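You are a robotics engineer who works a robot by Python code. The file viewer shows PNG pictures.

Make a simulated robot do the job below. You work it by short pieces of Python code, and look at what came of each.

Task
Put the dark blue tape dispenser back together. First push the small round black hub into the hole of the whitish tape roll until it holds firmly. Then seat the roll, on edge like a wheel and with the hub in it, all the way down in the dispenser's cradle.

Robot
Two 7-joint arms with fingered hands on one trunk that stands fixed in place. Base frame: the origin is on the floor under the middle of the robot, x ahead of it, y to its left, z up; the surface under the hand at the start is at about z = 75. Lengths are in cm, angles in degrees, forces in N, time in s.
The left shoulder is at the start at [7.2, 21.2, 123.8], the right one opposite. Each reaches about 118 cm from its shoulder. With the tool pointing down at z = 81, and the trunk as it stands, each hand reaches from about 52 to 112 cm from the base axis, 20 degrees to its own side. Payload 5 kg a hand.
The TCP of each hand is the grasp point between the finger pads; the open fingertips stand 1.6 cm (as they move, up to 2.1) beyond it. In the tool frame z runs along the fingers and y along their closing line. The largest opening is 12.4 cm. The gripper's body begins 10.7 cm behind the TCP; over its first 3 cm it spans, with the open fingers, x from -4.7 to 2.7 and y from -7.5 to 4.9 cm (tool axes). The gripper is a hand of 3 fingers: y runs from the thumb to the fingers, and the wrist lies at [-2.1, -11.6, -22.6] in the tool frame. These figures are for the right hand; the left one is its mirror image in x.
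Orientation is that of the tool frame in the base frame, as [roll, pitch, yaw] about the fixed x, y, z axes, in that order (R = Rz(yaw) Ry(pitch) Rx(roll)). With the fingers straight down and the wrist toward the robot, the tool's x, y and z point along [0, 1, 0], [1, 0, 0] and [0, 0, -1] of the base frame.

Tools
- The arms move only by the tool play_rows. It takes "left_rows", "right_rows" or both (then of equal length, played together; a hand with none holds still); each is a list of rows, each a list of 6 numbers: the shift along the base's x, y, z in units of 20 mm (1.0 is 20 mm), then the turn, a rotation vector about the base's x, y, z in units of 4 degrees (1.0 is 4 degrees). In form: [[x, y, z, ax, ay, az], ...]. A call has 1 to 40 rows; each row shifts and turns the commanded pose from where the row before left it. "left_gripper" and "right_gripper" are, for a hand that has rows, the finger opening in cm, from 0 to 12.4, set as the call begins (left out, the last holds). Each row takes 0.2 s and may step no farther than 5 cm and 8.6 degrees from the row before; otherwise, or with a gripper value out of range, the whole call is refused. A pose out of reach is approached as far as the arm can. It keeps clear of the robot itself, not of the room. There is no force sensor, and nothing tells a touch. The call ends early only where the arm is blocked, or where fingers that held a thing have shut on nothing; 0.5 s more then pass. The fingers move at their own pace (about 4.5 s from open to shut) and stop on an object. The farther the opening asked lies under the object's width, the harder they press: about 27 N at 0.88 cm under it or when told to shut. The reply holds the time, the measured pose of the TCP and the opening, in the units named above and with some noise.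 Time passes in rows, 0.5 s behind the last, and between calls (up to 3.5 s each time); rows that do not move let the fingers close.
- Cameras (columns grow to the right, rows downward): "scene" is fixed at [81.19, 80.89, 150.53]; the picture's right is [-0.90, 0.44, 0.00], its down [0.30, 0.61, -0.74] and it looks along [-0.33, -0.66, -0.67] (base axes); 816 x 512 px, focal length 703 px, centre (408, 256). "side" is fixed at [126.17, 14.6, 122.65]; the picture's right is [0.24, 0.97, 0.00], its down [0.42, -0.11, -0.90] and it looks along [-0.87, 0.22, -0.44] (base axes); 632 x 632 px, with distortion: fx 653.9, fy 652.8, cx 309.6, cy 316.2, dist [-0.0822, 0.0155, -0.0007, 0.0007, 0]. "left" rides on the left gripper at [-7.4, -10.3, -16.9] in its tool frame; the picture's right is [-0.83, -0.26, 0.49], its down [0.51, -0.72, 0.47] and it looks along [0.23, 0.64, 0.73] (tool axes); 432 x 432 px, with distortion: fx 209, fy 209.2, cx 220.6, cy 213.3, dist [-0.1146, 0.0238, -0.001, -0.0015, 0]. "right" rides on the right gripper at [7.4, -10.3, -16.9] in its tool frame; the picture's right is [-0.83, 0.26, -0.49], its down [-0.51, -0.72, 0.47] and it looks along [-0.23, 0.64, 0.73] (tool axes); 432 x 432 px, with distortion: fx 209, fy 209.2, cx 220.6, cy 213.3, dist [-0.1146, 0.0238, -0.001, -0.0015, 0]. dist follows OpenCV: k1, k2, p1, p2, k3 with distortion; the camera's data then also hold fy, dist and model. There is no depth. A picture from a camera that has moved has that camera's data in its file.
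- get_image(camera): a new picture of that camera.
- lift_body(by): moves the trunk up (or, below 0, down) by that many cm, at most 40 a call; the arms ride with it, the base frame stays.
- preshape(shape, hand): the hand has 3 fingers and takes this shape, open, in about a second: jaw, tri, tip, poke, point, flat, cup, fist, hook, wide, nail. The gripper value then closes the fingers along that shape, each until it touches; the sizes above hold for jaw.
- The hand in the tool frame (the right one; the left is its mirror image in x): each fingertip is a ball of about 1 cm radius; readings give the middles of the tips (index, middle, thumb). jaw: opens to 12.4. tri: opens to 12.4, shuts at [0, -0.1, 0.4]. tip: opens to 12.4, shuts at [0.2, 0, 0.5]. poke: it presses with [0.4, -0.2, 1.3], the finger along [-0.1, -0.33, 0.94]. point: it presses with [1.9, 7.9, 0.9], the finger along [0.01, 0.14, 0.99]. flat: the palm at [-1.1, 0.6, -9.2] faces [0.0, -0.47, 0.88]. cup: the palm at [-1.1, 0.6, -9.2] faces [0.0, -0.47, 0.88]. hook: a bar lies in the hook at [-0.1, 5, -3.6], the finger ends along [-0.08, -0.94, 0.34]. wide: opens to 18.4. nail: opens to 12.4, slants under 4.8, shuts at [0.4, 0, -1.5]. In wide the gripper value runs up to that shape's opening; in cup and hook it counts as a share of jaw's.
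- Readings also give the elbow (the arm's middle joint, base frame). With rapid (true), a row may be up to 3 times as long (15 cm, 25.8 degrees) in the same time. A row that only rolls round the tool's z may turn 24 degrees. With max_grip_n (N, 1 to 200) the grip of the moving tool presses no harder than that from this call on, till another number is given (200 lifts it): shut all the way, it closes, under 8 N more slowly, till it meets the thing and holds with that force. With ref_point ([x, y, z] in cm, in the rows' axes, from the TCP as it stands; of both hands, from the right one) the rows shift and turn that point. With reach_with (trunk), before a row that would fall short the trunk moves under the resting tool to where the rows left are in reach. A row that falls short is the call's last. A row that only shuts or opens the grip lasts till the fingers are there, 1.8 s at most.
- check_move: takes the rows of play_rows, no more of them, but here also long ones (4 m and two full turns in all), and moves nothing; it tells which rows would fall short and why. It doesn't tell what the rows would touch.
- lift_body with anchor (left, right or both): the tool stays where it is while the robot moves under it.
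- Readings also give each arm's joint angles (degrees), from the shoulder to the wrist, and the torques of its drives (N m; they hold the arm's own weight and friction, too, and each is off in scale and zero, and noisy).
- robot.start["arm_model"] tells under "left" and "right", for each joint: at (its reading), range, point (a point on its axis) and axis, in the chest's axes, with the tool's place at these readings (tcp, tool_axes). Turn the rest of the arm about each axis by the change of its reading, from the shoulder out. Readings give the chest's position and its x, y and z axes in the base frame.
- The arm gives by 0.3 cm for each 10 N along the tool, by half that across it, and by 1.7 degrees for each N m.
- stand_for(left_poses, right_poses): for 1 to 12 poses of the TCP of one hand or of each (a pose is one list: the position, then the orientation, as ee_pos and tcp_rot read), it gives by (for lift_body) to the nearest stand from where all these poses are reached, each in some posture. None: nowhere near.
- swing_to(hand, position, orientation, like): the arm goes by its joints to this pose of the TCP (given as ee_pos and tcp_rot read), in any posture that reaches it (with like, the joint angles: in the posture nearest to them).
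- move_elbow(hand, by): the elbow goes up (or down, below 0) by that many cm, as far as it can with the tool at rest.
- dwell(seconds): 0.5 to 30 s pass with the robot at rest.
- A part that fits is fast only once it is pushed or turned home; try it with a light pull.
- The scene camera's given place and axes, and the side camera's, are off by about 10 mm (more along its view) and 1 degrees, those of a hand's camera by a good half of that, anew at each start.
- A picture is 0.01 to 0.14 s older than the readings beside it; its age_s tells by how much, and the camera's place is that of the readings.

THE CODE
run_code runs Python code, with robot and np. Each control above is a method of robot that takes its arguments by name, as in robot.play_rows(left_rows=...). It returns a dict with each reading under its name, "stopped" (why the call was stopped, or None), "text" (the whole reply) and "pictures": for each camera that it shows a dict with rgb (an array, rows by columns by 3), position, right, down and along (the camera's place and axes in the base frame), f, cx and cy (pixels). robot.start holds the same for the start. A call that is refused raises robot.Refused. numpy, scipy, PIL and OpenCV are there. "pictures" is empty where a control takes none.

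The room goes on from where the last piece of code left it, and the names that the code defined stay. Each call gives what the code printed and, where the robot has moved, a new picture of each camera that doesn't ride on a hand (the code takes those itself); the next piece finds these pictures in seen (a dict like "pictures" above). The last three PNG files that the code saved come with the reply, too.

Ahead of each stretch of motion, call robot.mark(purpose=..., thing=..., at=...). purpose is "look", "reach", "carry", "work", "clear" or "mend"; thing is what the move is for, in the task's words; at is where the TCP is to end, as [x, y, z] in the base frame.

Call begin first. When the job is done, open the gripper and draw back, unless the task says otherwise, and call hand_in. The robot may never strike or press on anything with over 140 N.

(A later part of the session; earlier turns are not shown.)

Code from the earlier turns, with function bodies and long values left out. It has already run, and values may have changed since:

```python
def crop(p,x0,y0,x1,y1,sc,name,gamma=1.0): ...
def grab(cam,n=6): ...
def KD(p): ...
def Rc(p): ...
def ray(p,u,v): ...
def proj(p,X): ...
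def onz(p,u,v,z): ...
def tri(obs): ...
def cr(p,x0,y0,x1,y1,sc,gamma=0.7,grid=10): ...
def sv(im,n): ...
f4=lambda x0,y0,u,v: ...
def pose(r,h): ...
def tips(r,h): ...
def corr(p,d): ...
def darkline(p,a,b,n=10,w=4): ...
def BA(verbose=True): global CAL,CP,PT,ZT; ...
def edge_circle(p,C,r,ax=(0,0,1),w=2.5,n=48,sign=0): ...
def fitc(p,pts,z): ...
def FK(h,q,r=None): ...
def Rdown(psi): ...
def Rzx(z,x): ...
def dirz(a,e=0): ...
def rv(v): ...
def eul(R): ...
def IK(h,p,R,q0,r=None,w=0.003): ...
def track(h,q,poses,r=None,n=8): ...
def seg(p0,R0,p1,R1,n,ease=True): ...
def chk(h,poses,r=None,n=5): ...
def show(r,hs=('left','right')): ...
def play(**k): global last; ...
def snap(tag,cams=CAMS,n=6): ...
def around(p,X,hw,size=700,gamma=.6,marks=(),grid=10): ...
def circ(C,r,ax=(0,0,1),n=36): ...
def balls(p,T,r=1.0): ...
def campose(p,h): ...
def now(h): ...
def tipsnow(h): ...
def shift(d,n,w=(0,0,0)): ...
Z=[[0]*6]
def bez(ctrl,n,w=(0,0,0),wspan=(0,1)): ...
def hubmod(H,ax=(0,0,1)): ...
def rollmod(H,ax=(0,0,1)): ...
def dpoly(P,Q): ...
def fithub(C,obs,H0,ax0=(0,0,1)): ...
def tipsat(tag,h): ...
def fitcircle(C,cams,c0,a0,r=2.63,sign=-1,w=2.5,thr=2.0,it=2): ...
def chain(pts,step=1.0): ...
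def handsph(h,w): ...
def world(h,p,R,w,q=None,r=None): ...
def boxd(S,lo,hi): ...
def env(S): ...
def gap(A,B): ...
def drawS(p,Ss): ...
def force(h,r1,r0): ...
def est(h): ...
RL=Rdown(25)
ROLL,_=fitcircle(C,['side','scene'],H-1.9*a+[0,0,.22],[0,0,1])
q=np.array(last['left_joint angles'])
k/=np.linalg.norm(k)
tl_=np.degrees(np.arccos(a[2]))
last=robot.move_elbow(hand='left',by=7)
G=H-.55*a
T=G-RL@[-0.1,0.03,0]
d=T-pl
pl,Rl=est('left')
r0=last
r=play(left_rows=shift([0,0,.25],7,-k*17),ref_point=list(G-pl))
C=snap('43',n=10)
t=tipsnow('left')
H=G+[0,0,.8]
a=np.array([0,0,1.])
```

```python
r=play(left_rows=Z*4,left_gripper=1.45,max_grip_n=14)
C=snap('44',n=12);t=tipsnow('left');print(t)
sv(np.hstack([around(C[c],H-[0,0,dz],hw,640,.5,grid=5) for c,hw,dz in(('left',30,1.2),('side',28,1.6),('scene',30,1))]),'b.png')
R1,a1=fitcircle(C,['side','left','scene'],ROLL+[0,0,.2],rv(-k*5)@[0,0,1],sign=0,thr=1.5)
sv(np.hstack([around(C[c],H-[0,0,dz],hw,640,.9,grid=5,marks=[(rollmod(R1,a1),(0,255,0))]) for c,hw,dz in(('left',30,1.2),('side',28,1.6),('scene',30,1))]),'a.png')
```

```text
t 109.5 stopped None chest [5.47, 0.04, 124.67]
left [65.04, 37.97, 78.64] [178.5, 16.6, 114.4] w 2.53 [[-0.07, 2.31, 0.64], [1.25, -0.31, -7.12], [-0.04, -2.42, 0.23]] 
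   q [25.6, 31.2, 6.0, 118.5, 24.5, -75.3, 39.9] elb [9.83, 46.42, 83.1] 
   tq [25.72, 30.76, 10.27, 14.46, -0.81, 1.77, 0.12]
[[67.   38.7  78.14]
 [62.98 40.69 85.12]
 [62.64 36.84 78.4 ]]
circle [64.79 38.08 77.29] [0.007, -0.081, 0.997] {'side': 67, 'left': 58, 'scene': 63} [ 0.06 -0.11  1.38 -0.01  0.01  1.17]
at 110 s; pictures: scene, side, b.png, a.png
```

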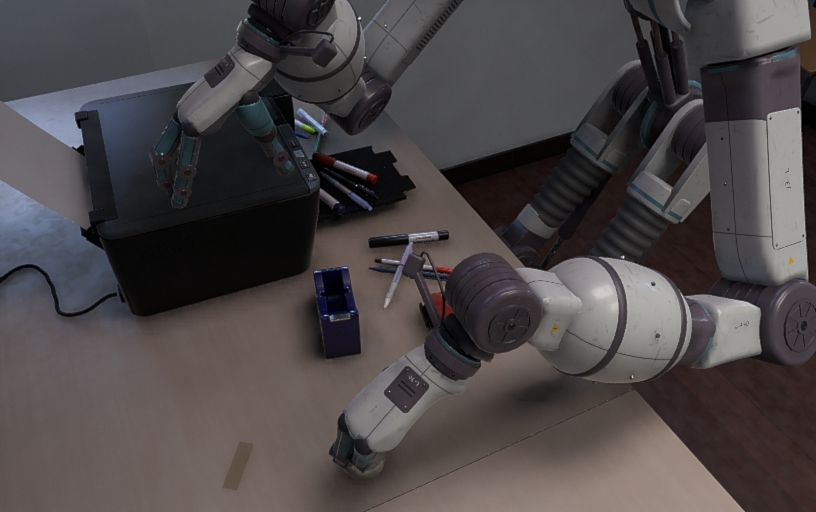

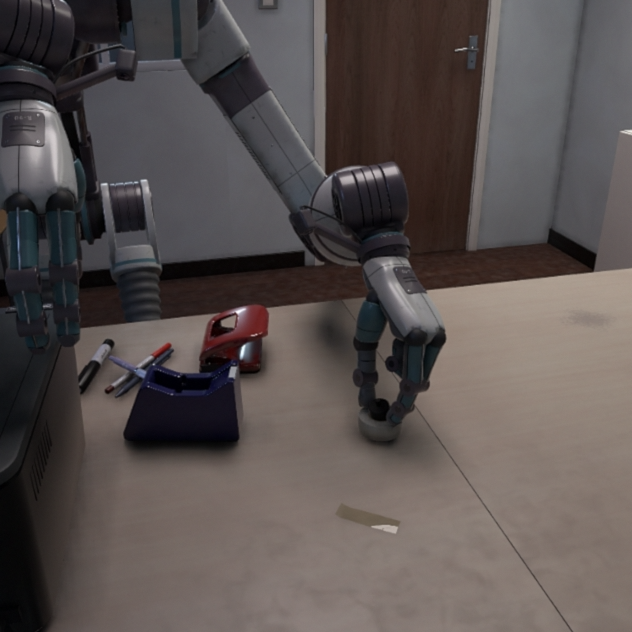

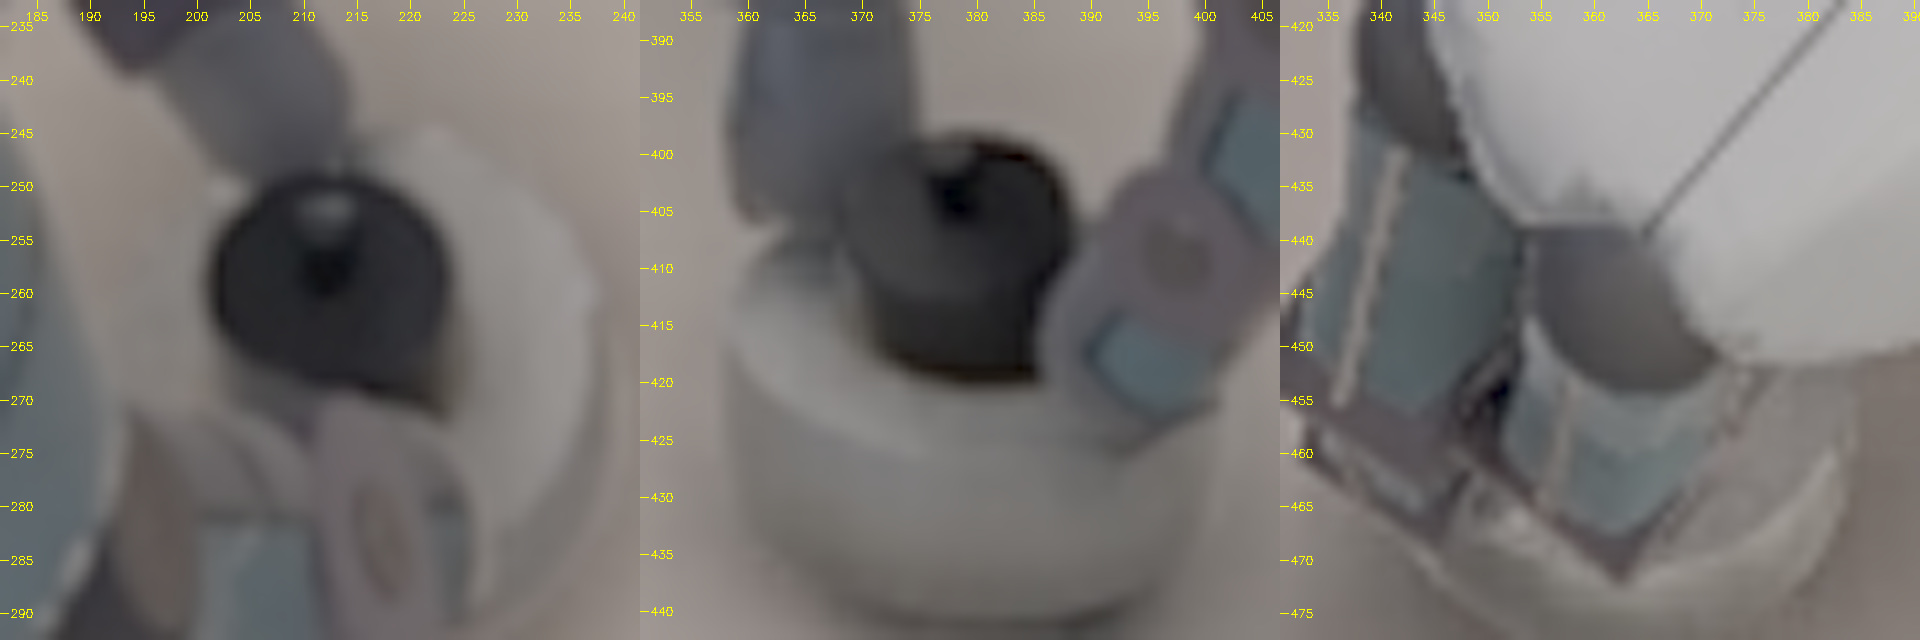

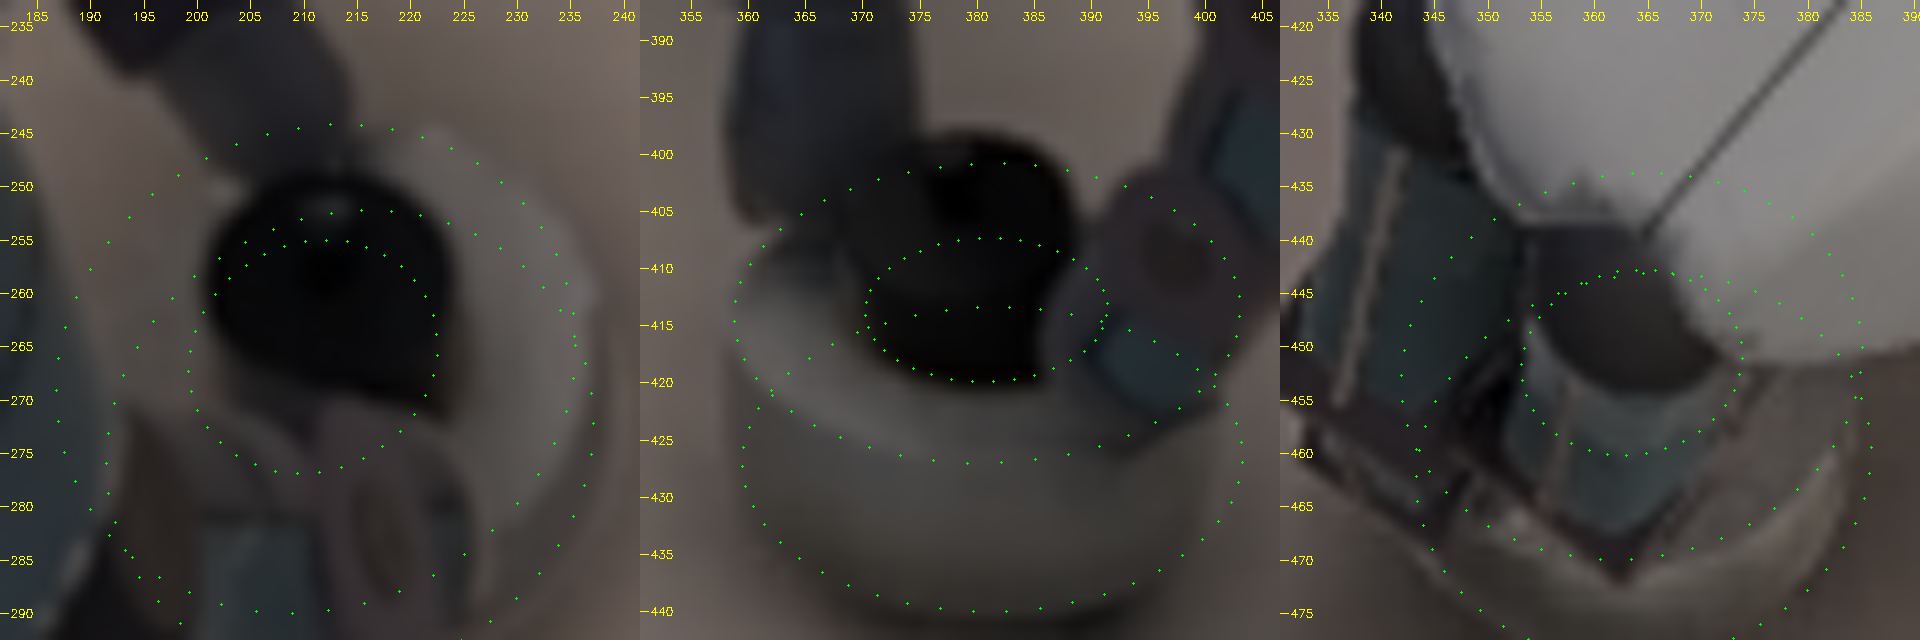

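```python
r=play(left_rows=[[0,0,-.04,0,0,0]]+Z*2,left_gripper=3.1)
C=snap('45',n=12);t=tipsnow('left');print(t)
sv(np.hstack([around(C[c],H-[0,0,dz],hw,900,.5,grid=5,marks=[(rollmod(ROLL),(0,255,0))]) for c,hw,dz in(('left',30,1.2),('side',28,1.6))]),'b.png')
```

```text
t 110.7 stopped None chest [5.47, 0.04, 124.67]
left [64.97, 38.03, 78.48] [178.5, 16.6, 114.4] w 3.23 [[-0.17, 2.52, 0.51], [1.27, -0.49, -5.73], [0.02, -2.73, 0.32]] 
   q [25.6, 31.2, 6.0, 118.4, 24.5, -75.2, 39.9] elb [9.96, 46.08, 83.25] 
   tq [24.55, 30.52, 10.64, 14.17, -0.7, 1.7, 0.21]
[[67.27 38.87 78.18]
 [63.08 40.41 83.66]
 [62.41 36.87 78.17]]
at 111 s; pictures: scene, side, b.png
```

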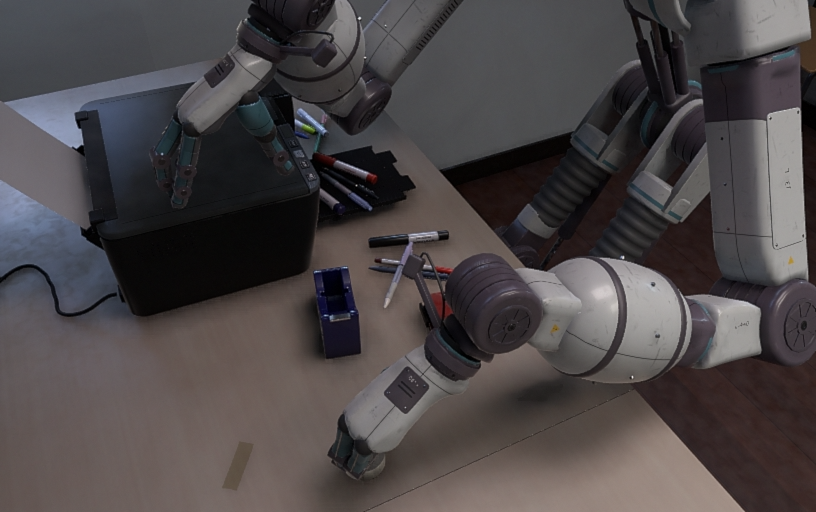

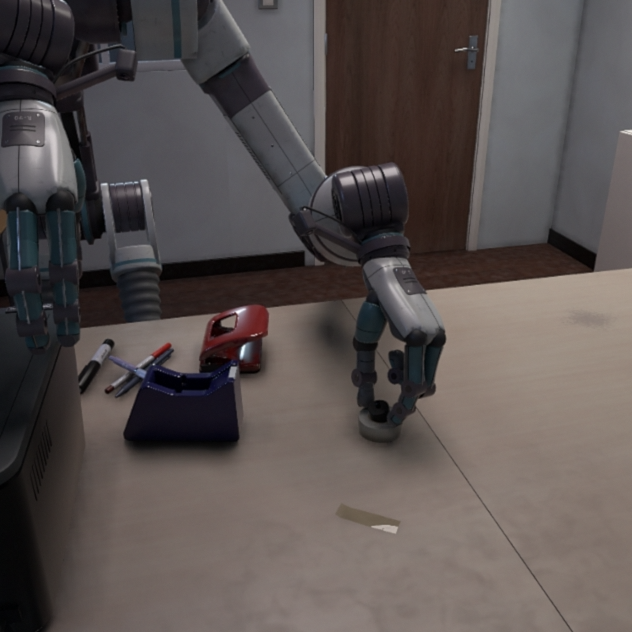

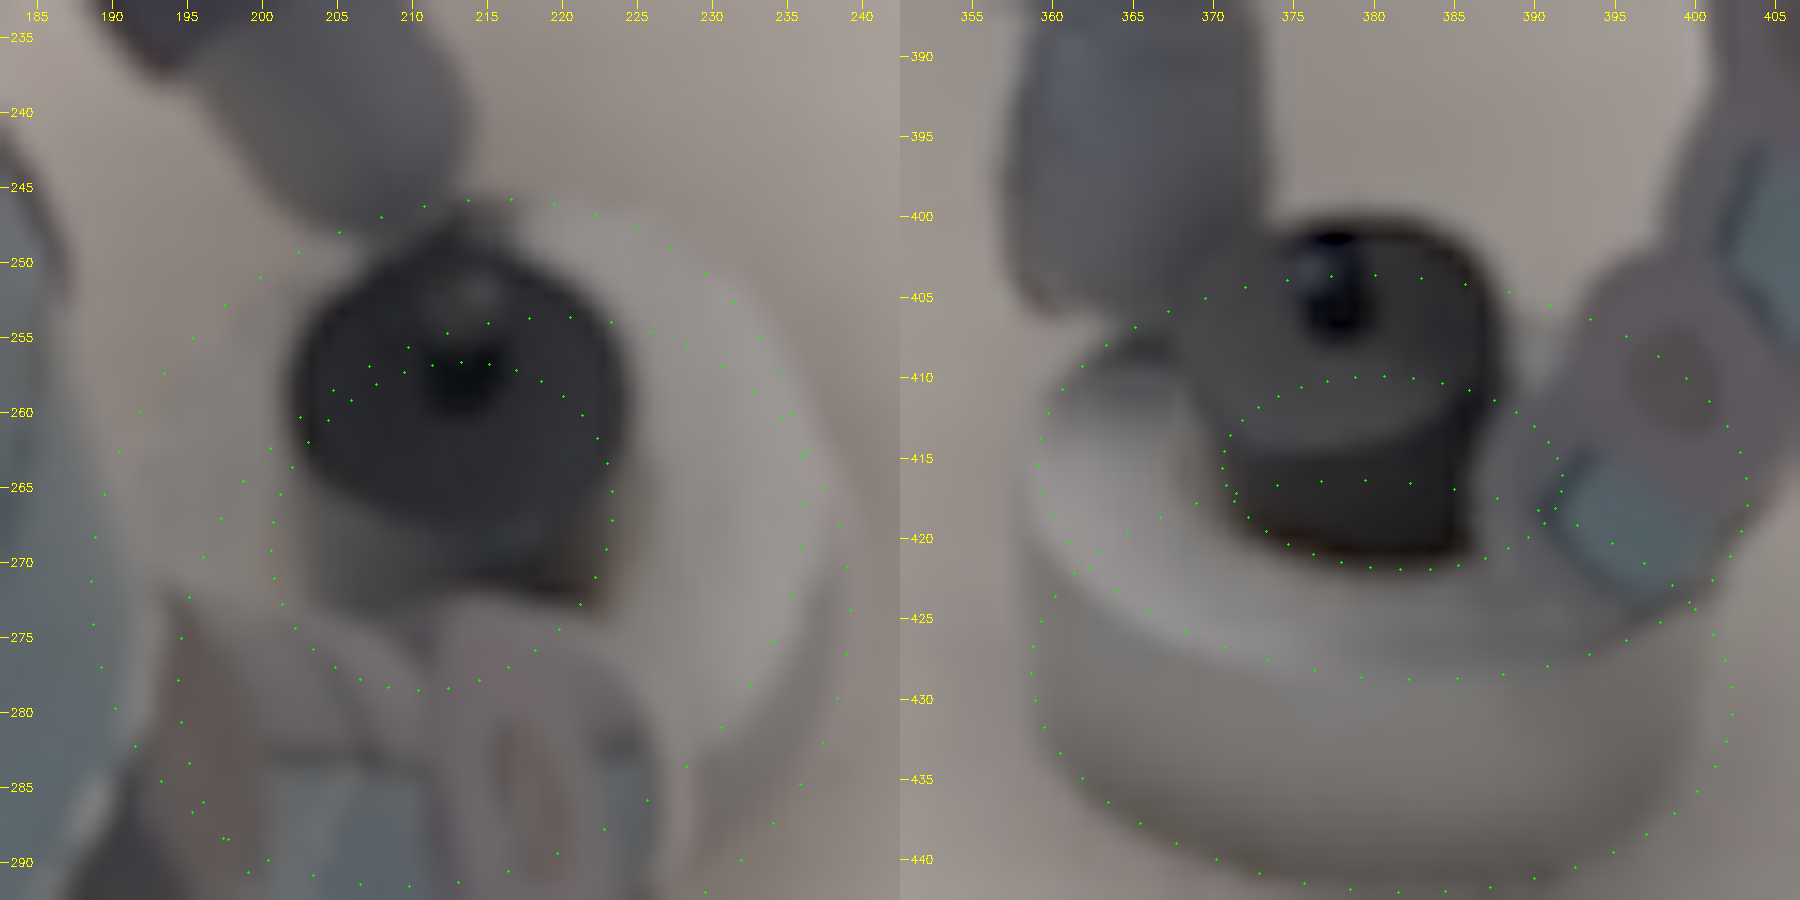

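```python
r=play(left_rows=[[.03,-.03,.01,0,0,0]]+Z*4,left_gripper=1.85,max_grip_n=8)
C=snap('46',n=12);t=tipsnow('left');print(t,np.linalg.norm(t[0]-t[2]))
sv(np.hstack([around(C[c],H-[0,0,dz],hw,900,.5,grid=5,marks=[(rollmod(ROLL),(0,255,0))]) for c,hw,dz in(('left',30,1.2),('side',28,1.6))]),'b.png')
```

```text
t 112.5 stopped None chest [5.47, 0.04, 124.67]
left [65.09, 37.98, 78.7] [178.5, 16.6, 114.4] w 2.21 [[-0.27, 2.02, 0.48], [1.33, -0.49, -6.86], [0.0, -2.03, 0.31]] 
   q [25.8, 31.2, 5.9, 118.4, 24.5, -75.3, 39.9] elb [9.87, 46.12, 83.15] 
   tq [25.63, 30.14, 10.43, 14.35, -0.81, 1.85, 0.17]
[[66.95 38.64 78.26]
 [62.99 40.82 84.76]
 [63.15 37.22 78.23]] 4.062548461249422
at 113 s; pictures: scene, side, b.png
```

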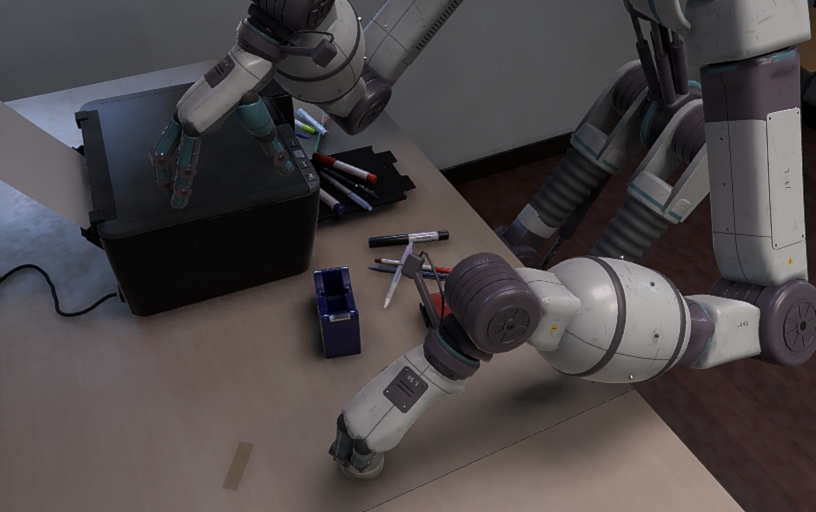

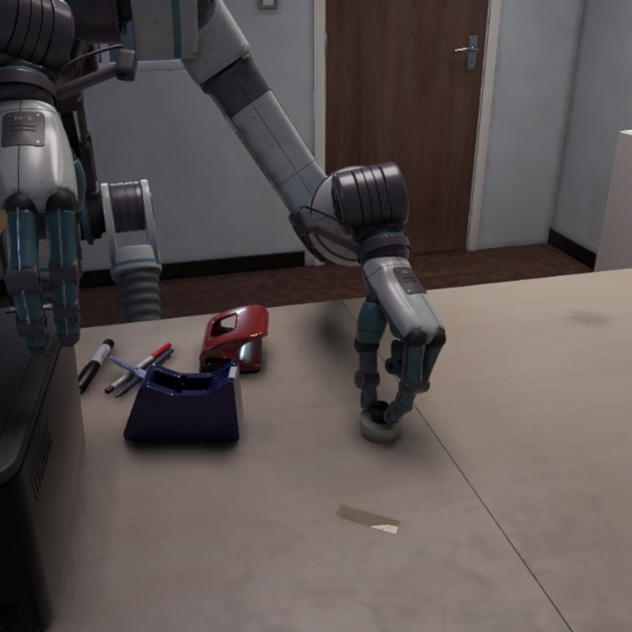

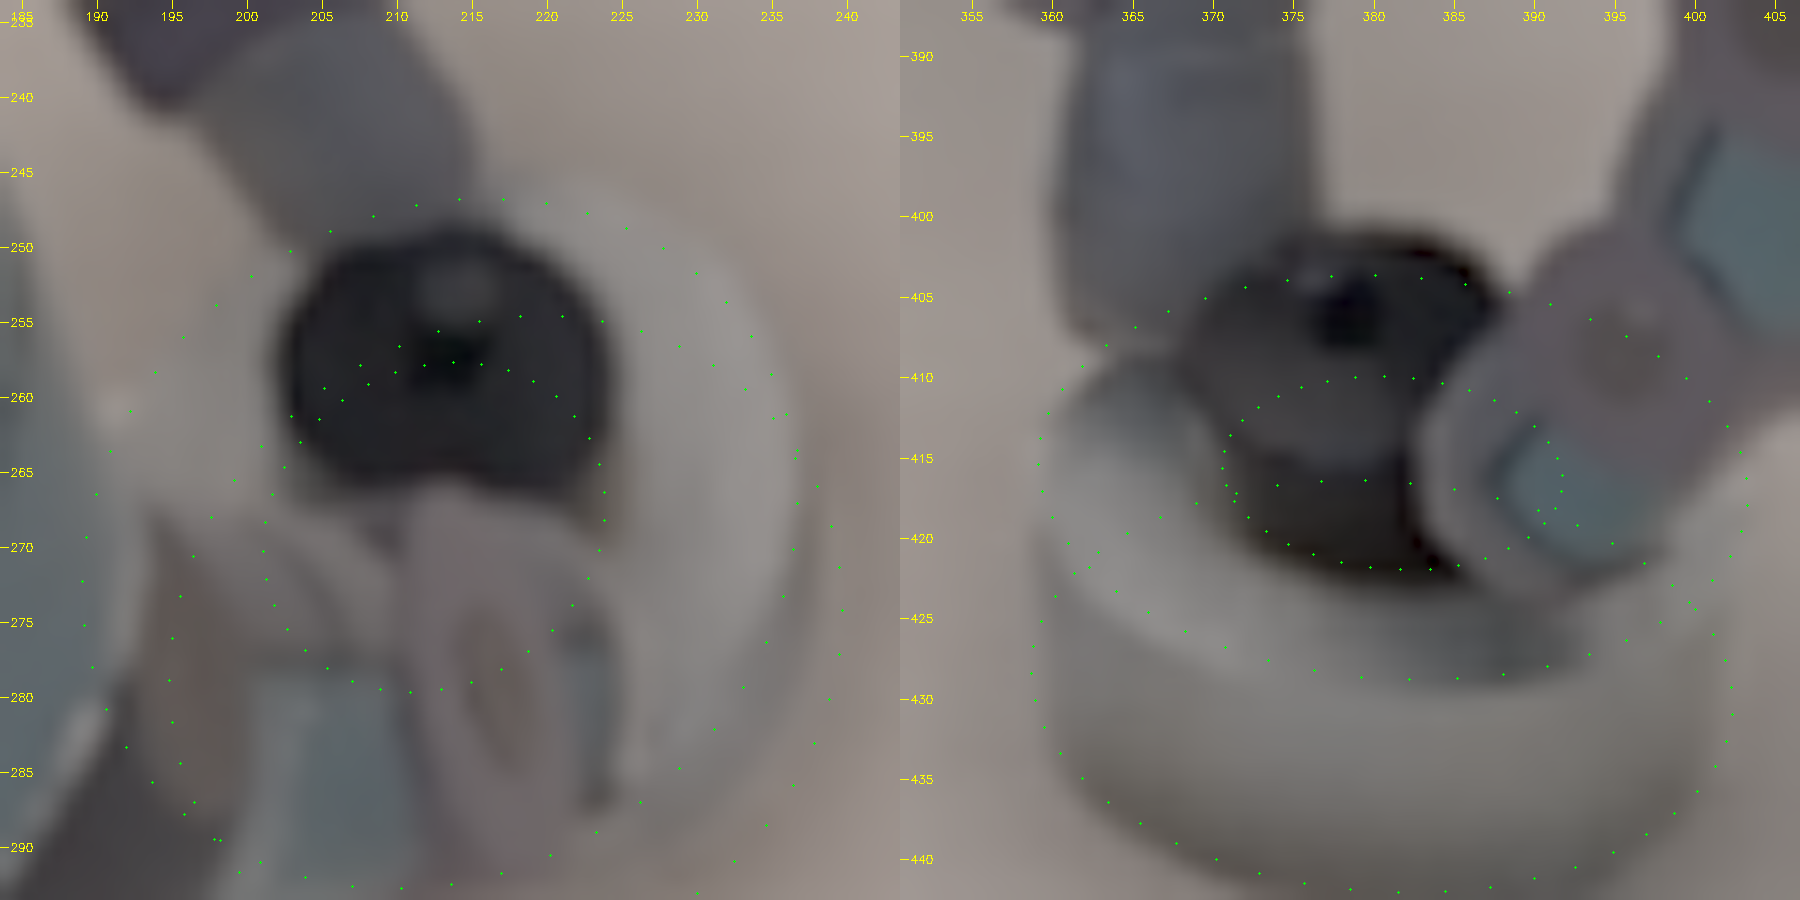

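```python
pl,Rl=est('left');G=pl+Rl@[-.13,0.05,.42];r0=last
r=play(left_rows=shift([0,0,.22],7,-k*17),ref_point=list(G-pl));print(force('left',r,r0))
C=snap('47',n=12);t=tipsnow('left');print(t);H=G+[0,0,.6]
sv(np.hstack([around(C[c],H-[0,0,dz],hw,900,.5,grid=5,marks=[(hubmod(H),(255,0,0)),(rollmod(ROLL),(0,255,0))]) for c,hw,dz in(('left',30,1.2),('side',28,1.6))]),'b.png')
```

```text
t 114.4 stopped None chest [5.48, 0.03, 124.67]
left [64.87, 38.04, 78.76] [177.0, 33.8, 114.2] w 2.21 [[-0.27, 2.02, 0.48], [1.28, -0.23, -7.18], [0.0, -2.03, 0.31]] 
   q [20.4, 27.8, 14.1, 116.0, 38.7, -62.6, 37.0] elb [5.66, 44.44, 81.67] 
   tq [19.31, 30.23, 10.33, 14.54, -0.26, 2.02, 0.2]
[ 1.47  1.27 -0.17]
[[66.96 38.66 78.72]
 [62.3  42.58 84.11]
 [63.18 37.19 78.53]]
at 114 s; pictures: scene, side, b.png
```

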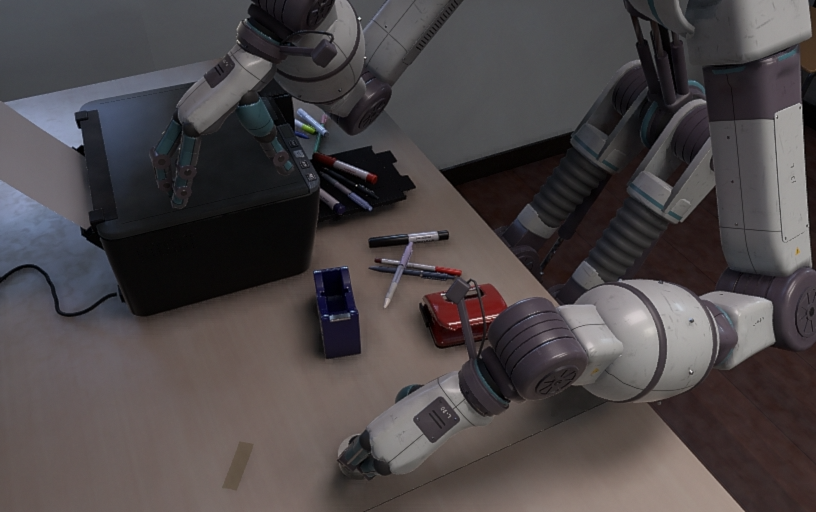

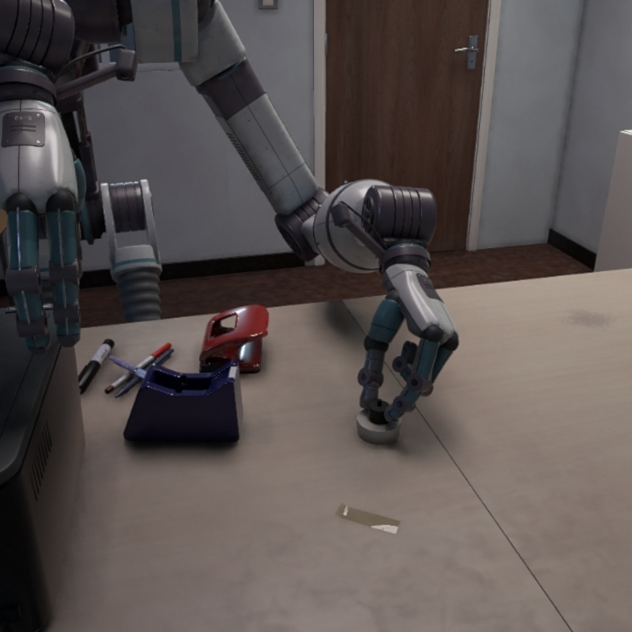

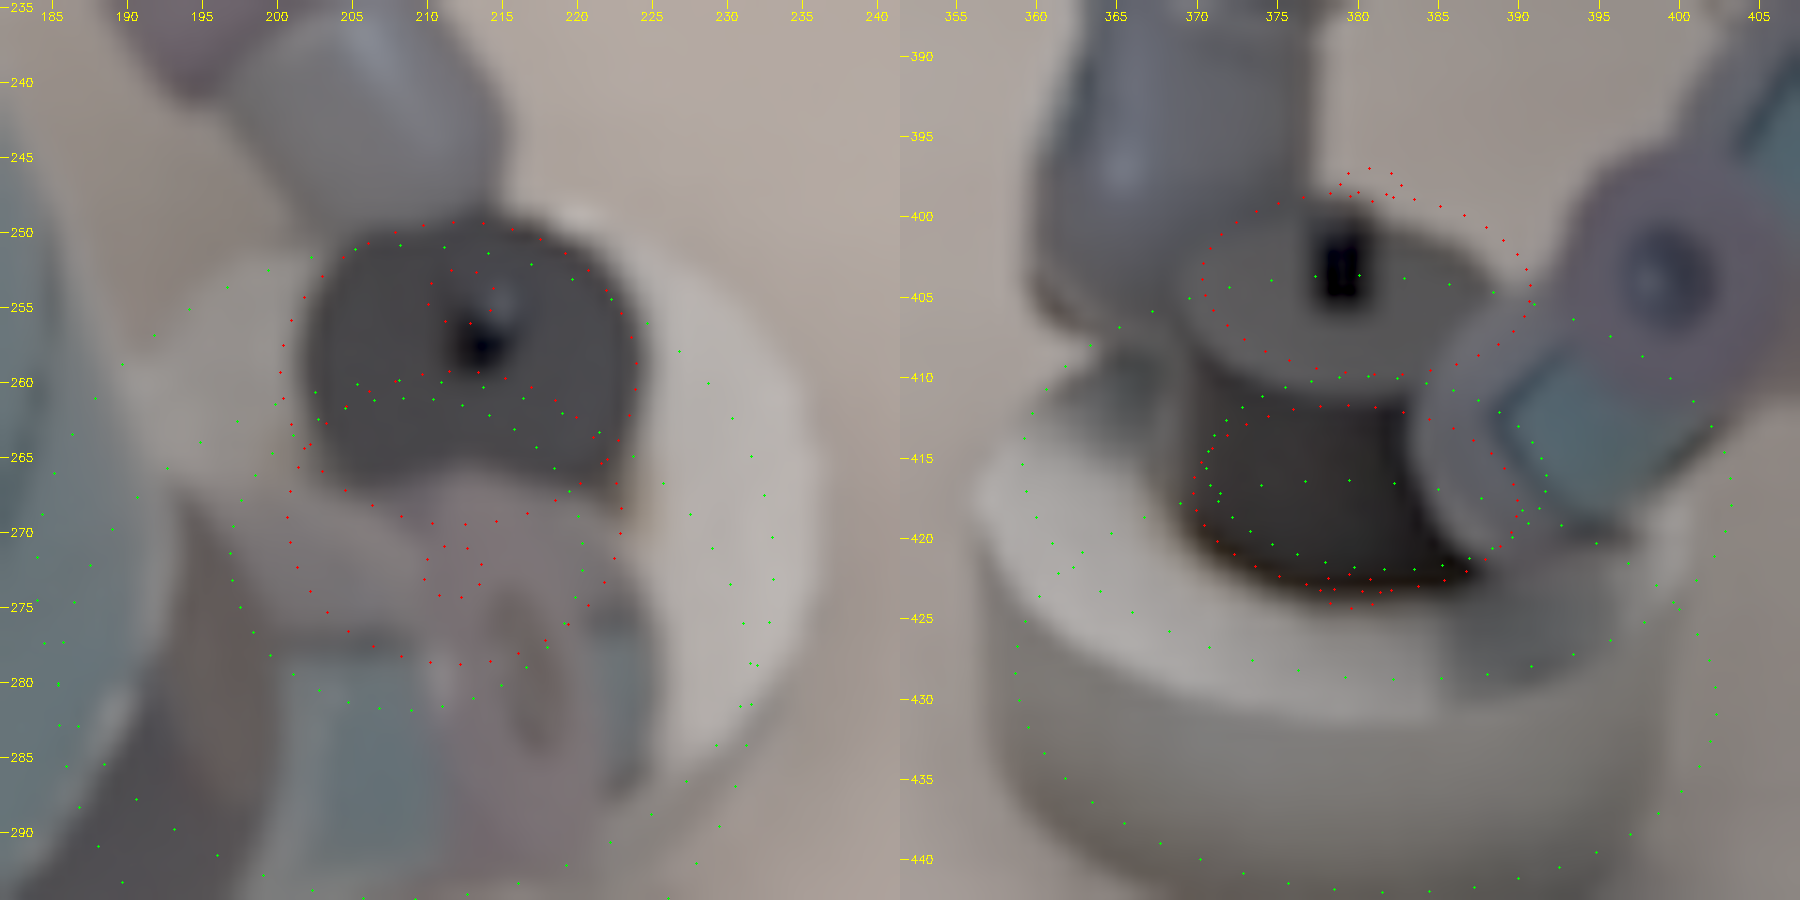

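```python
robot.mark(purpose='work',thing='black hub into the tape roll',at=[64.8,38.0,78.4])
r0=last
r=play(left_rows=shift([0,0,-.42],3));print(force('left',r,r0))
C=snap('48',n=12);t=tipsnow('left');print(t)
sv(np.hstack([around(C[c],H-[0,0,dz],hw,900,.5,grid=5) for c,hw,dz in(('left',30,1.2),('side',28,1.6))]),'b.png')
```

```text
t 115.2 stopped None chest [5.42, 0.02, 124.68]
left [65.02, 38.08, 78.64] [177.0, 33.8, 114.2] w 2.21 [[-0.29, 2.1, 0.52], [1.28, -0.23, -7.18], [-0.11, -2.03, 0.3]] 
   q [20.4, 27.8, 14.0, 115.8, 38.8, -62.3, 36.8] elb [5.55, 44.31, 81.68] 
   tq [17.59, 30.14, 8.89, 12.68, -0.63, 0.97, -0.11]
[ 1.63 -0.34  3.9 ]
[[66.99 38.76 78.38]
 [62.26 42.69 83.79]
 [63.15 37.21 78.29]]
at 115 s; pictures: scene, side, b.png
```

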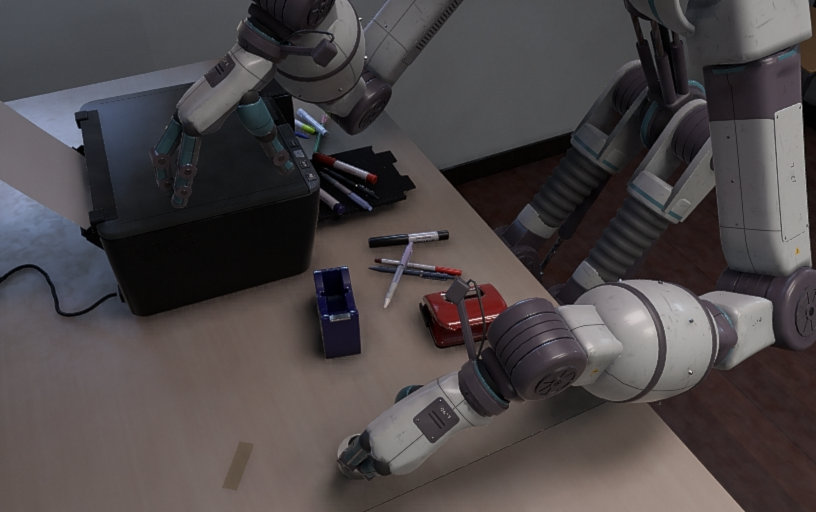

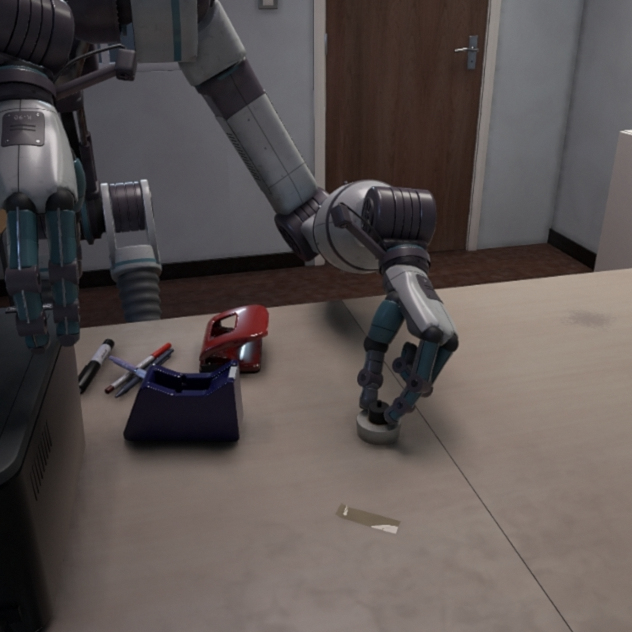

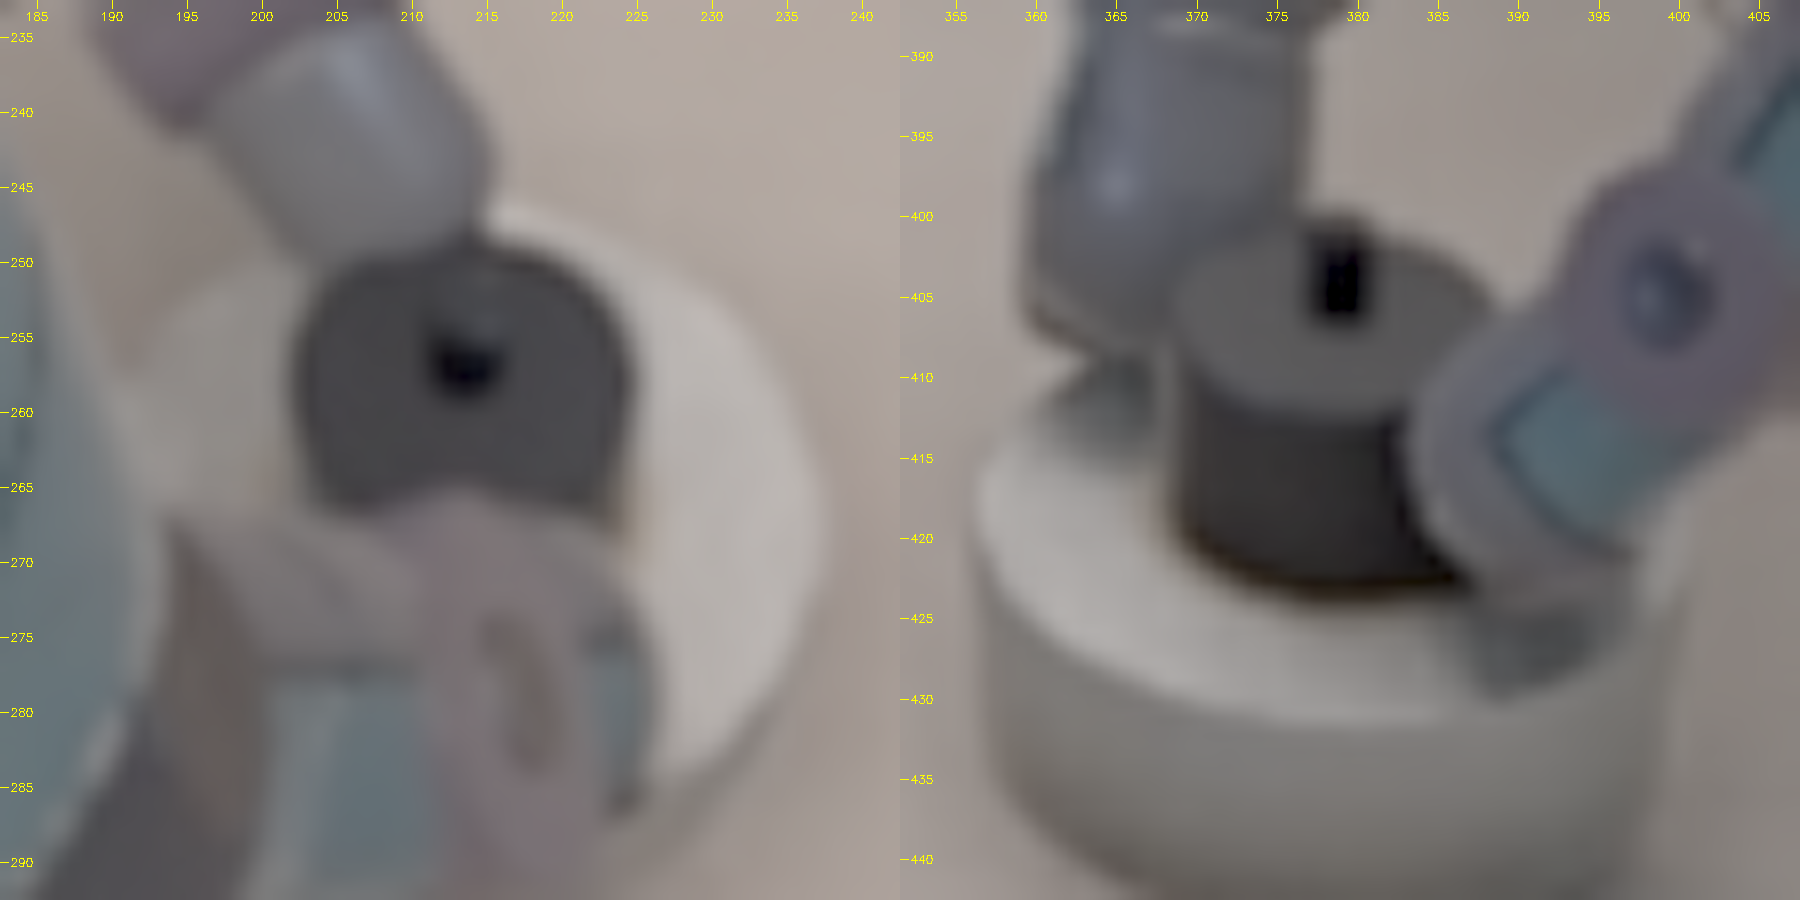

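```python
pl,Rl=est('left');yh=dirz(25);RC=onz(C['side'],378.8,417.8,76.97);Bp=RC-1.18*yh;print(RC)
rows=[[0,0,.16,0,0,0]]+shift([0,0,0],2,dirz(115)*4)+shift(yh*.28,2)+shift([0,0,-.33],3)
r=play(left_rows=rows,ref_point=list(Bp-pl));print(force('left',r,r0))
C=snap('49',n=12);t=tipsnow('left');print(t)
sv(np.hstack([around(C[c],H-[0,0,dz],hw,900,.5,grid=5) for c,hw,dz in(('left',30,1.2),('side',28,1.6))]),'b.png')
```

```text
[65.13 37.73 76.97]
t 116.9 stopped None chest [5.42, 0.01, 124.68]
left [65.26, 38.18, 78.61] [-178.2, 33.9, 116.7] w 2.08 [[-0.17, 1.98, 0.44], [1.28, -0.23, -7.18], [0.05, -2.03, 0.35]] 
   q [22.4, 28.9, 13.4, 114.2, 40.7, -66.1, 38.4] elb [7.13, 45.24, 82.57] 
   tq [16.92, 29.59, 7.74, 11.54, -0.67, 1.14, -0.19]
[-1.42  0.68  6.72]
[[67.13 38.89 78.18]
 [62.9  42.91 83.75]
 [63.41 37.36 78.24]]
at 117 s; pictures: scene, side, b.png
```

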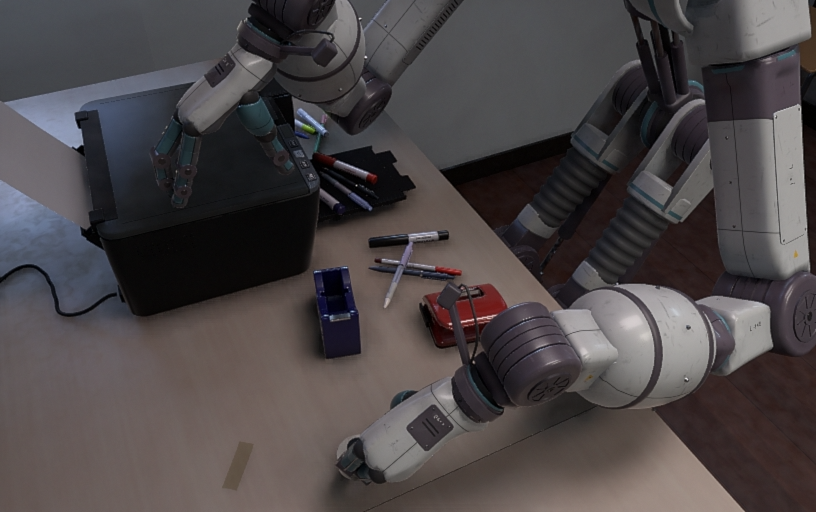

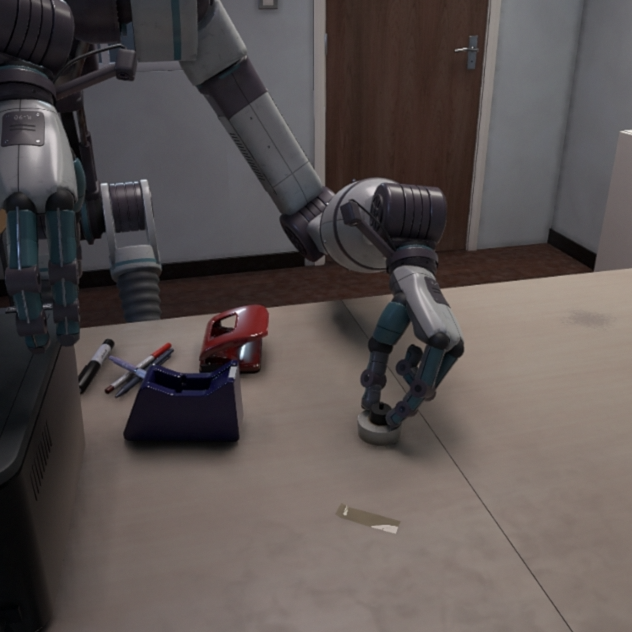

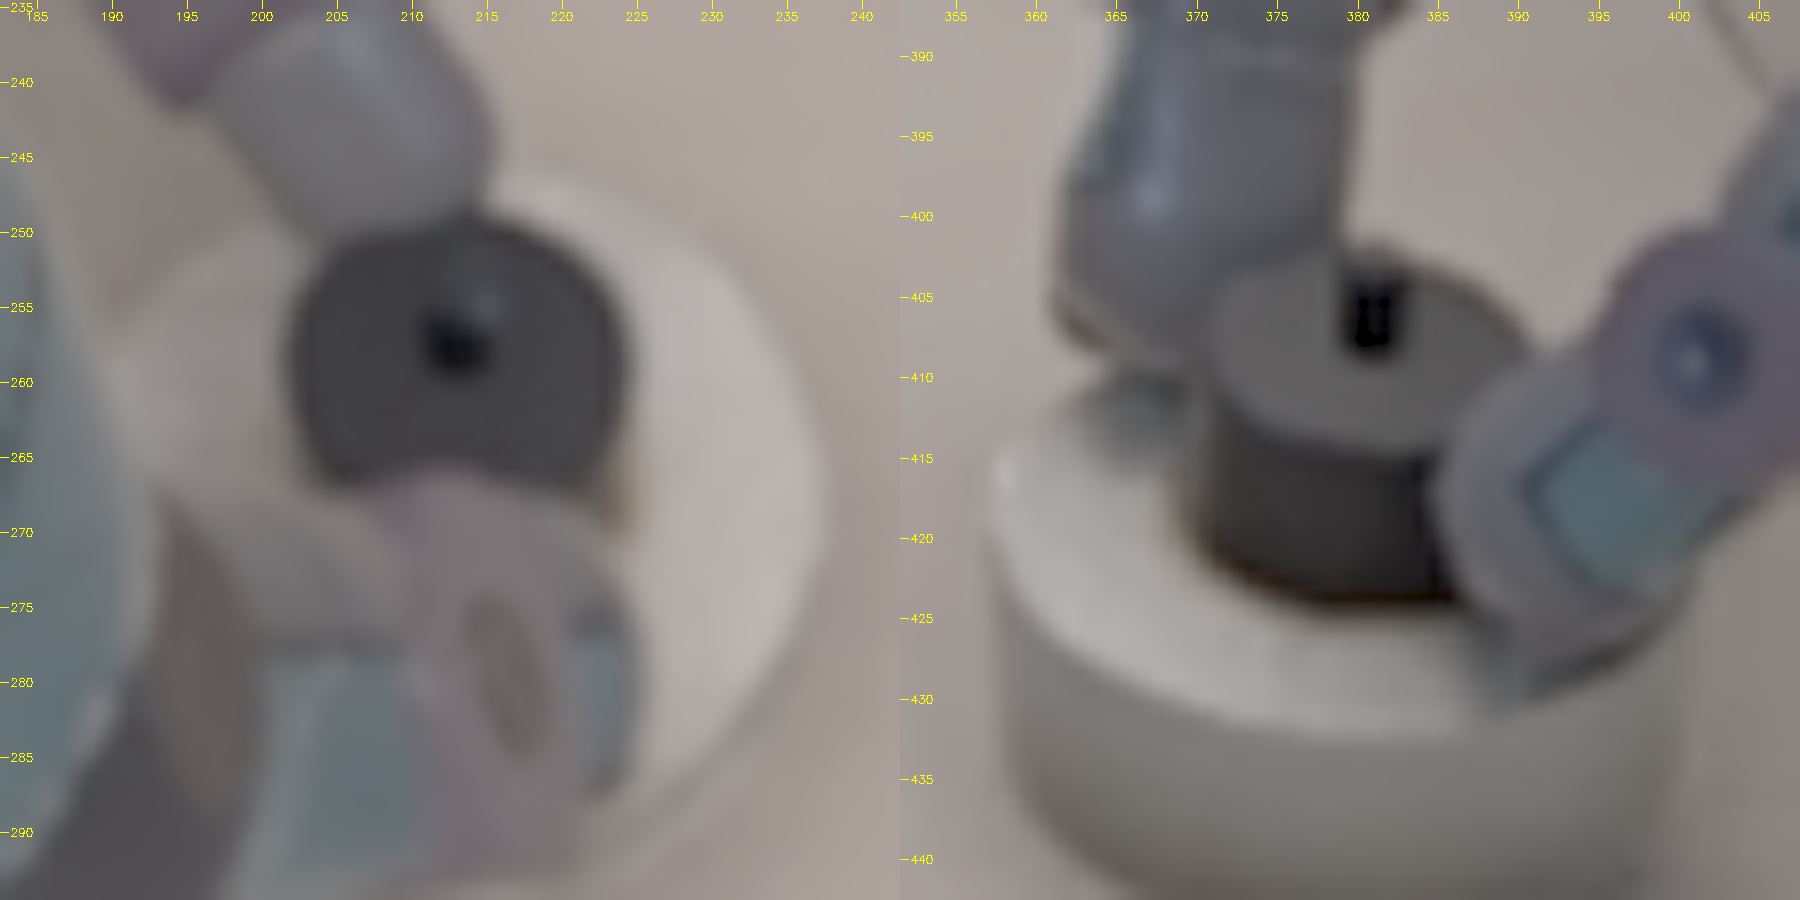

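```python
pl,Rl=est('left');Bp=np.array([67.3,38.9,77.0])
r=play(left_rows=shift([0,0,0.08],3,-dirz(115)*4.5),ref_point=list(Bp-pl));print(force('left',r,r0))
C=snap('50',n=12);t=tipsnow('left');print(t)
sv(np.hstack([around(C[c],H-[0,0,dz],hw,900,.5,grid=5) for c,hw,dz in(('left',30,1.2),('side',28,1.6))]),'b.png')
```

```text
t 117.8 stopped None chest [5.4, -0.07, 124.69]
left [65.22, 38.16, 78.59] [176.6, 33.8, 113.7] w 2.15 [[-0.24, 2.13, 0.51], [1.28, -0.23, -7.18], [-0.08, -2.03, 0.3]] 
   q [20.6, 27.9, 13.9, 115.3, 39.0, -61.9, 36.5] elb [5.83, 44.34, 81.76] 
   tq [13.78, 28.31, 6.67, 11.03, -0.69, 0.55, -0.25]
[-0.1   1.33  8.64]
[[67.29 38.71 78.39]
 [62.52 42.58 83.8 ]
 [63.43 37.14 78.27]]
at 118 s; pictures: scene, side, b.png
```

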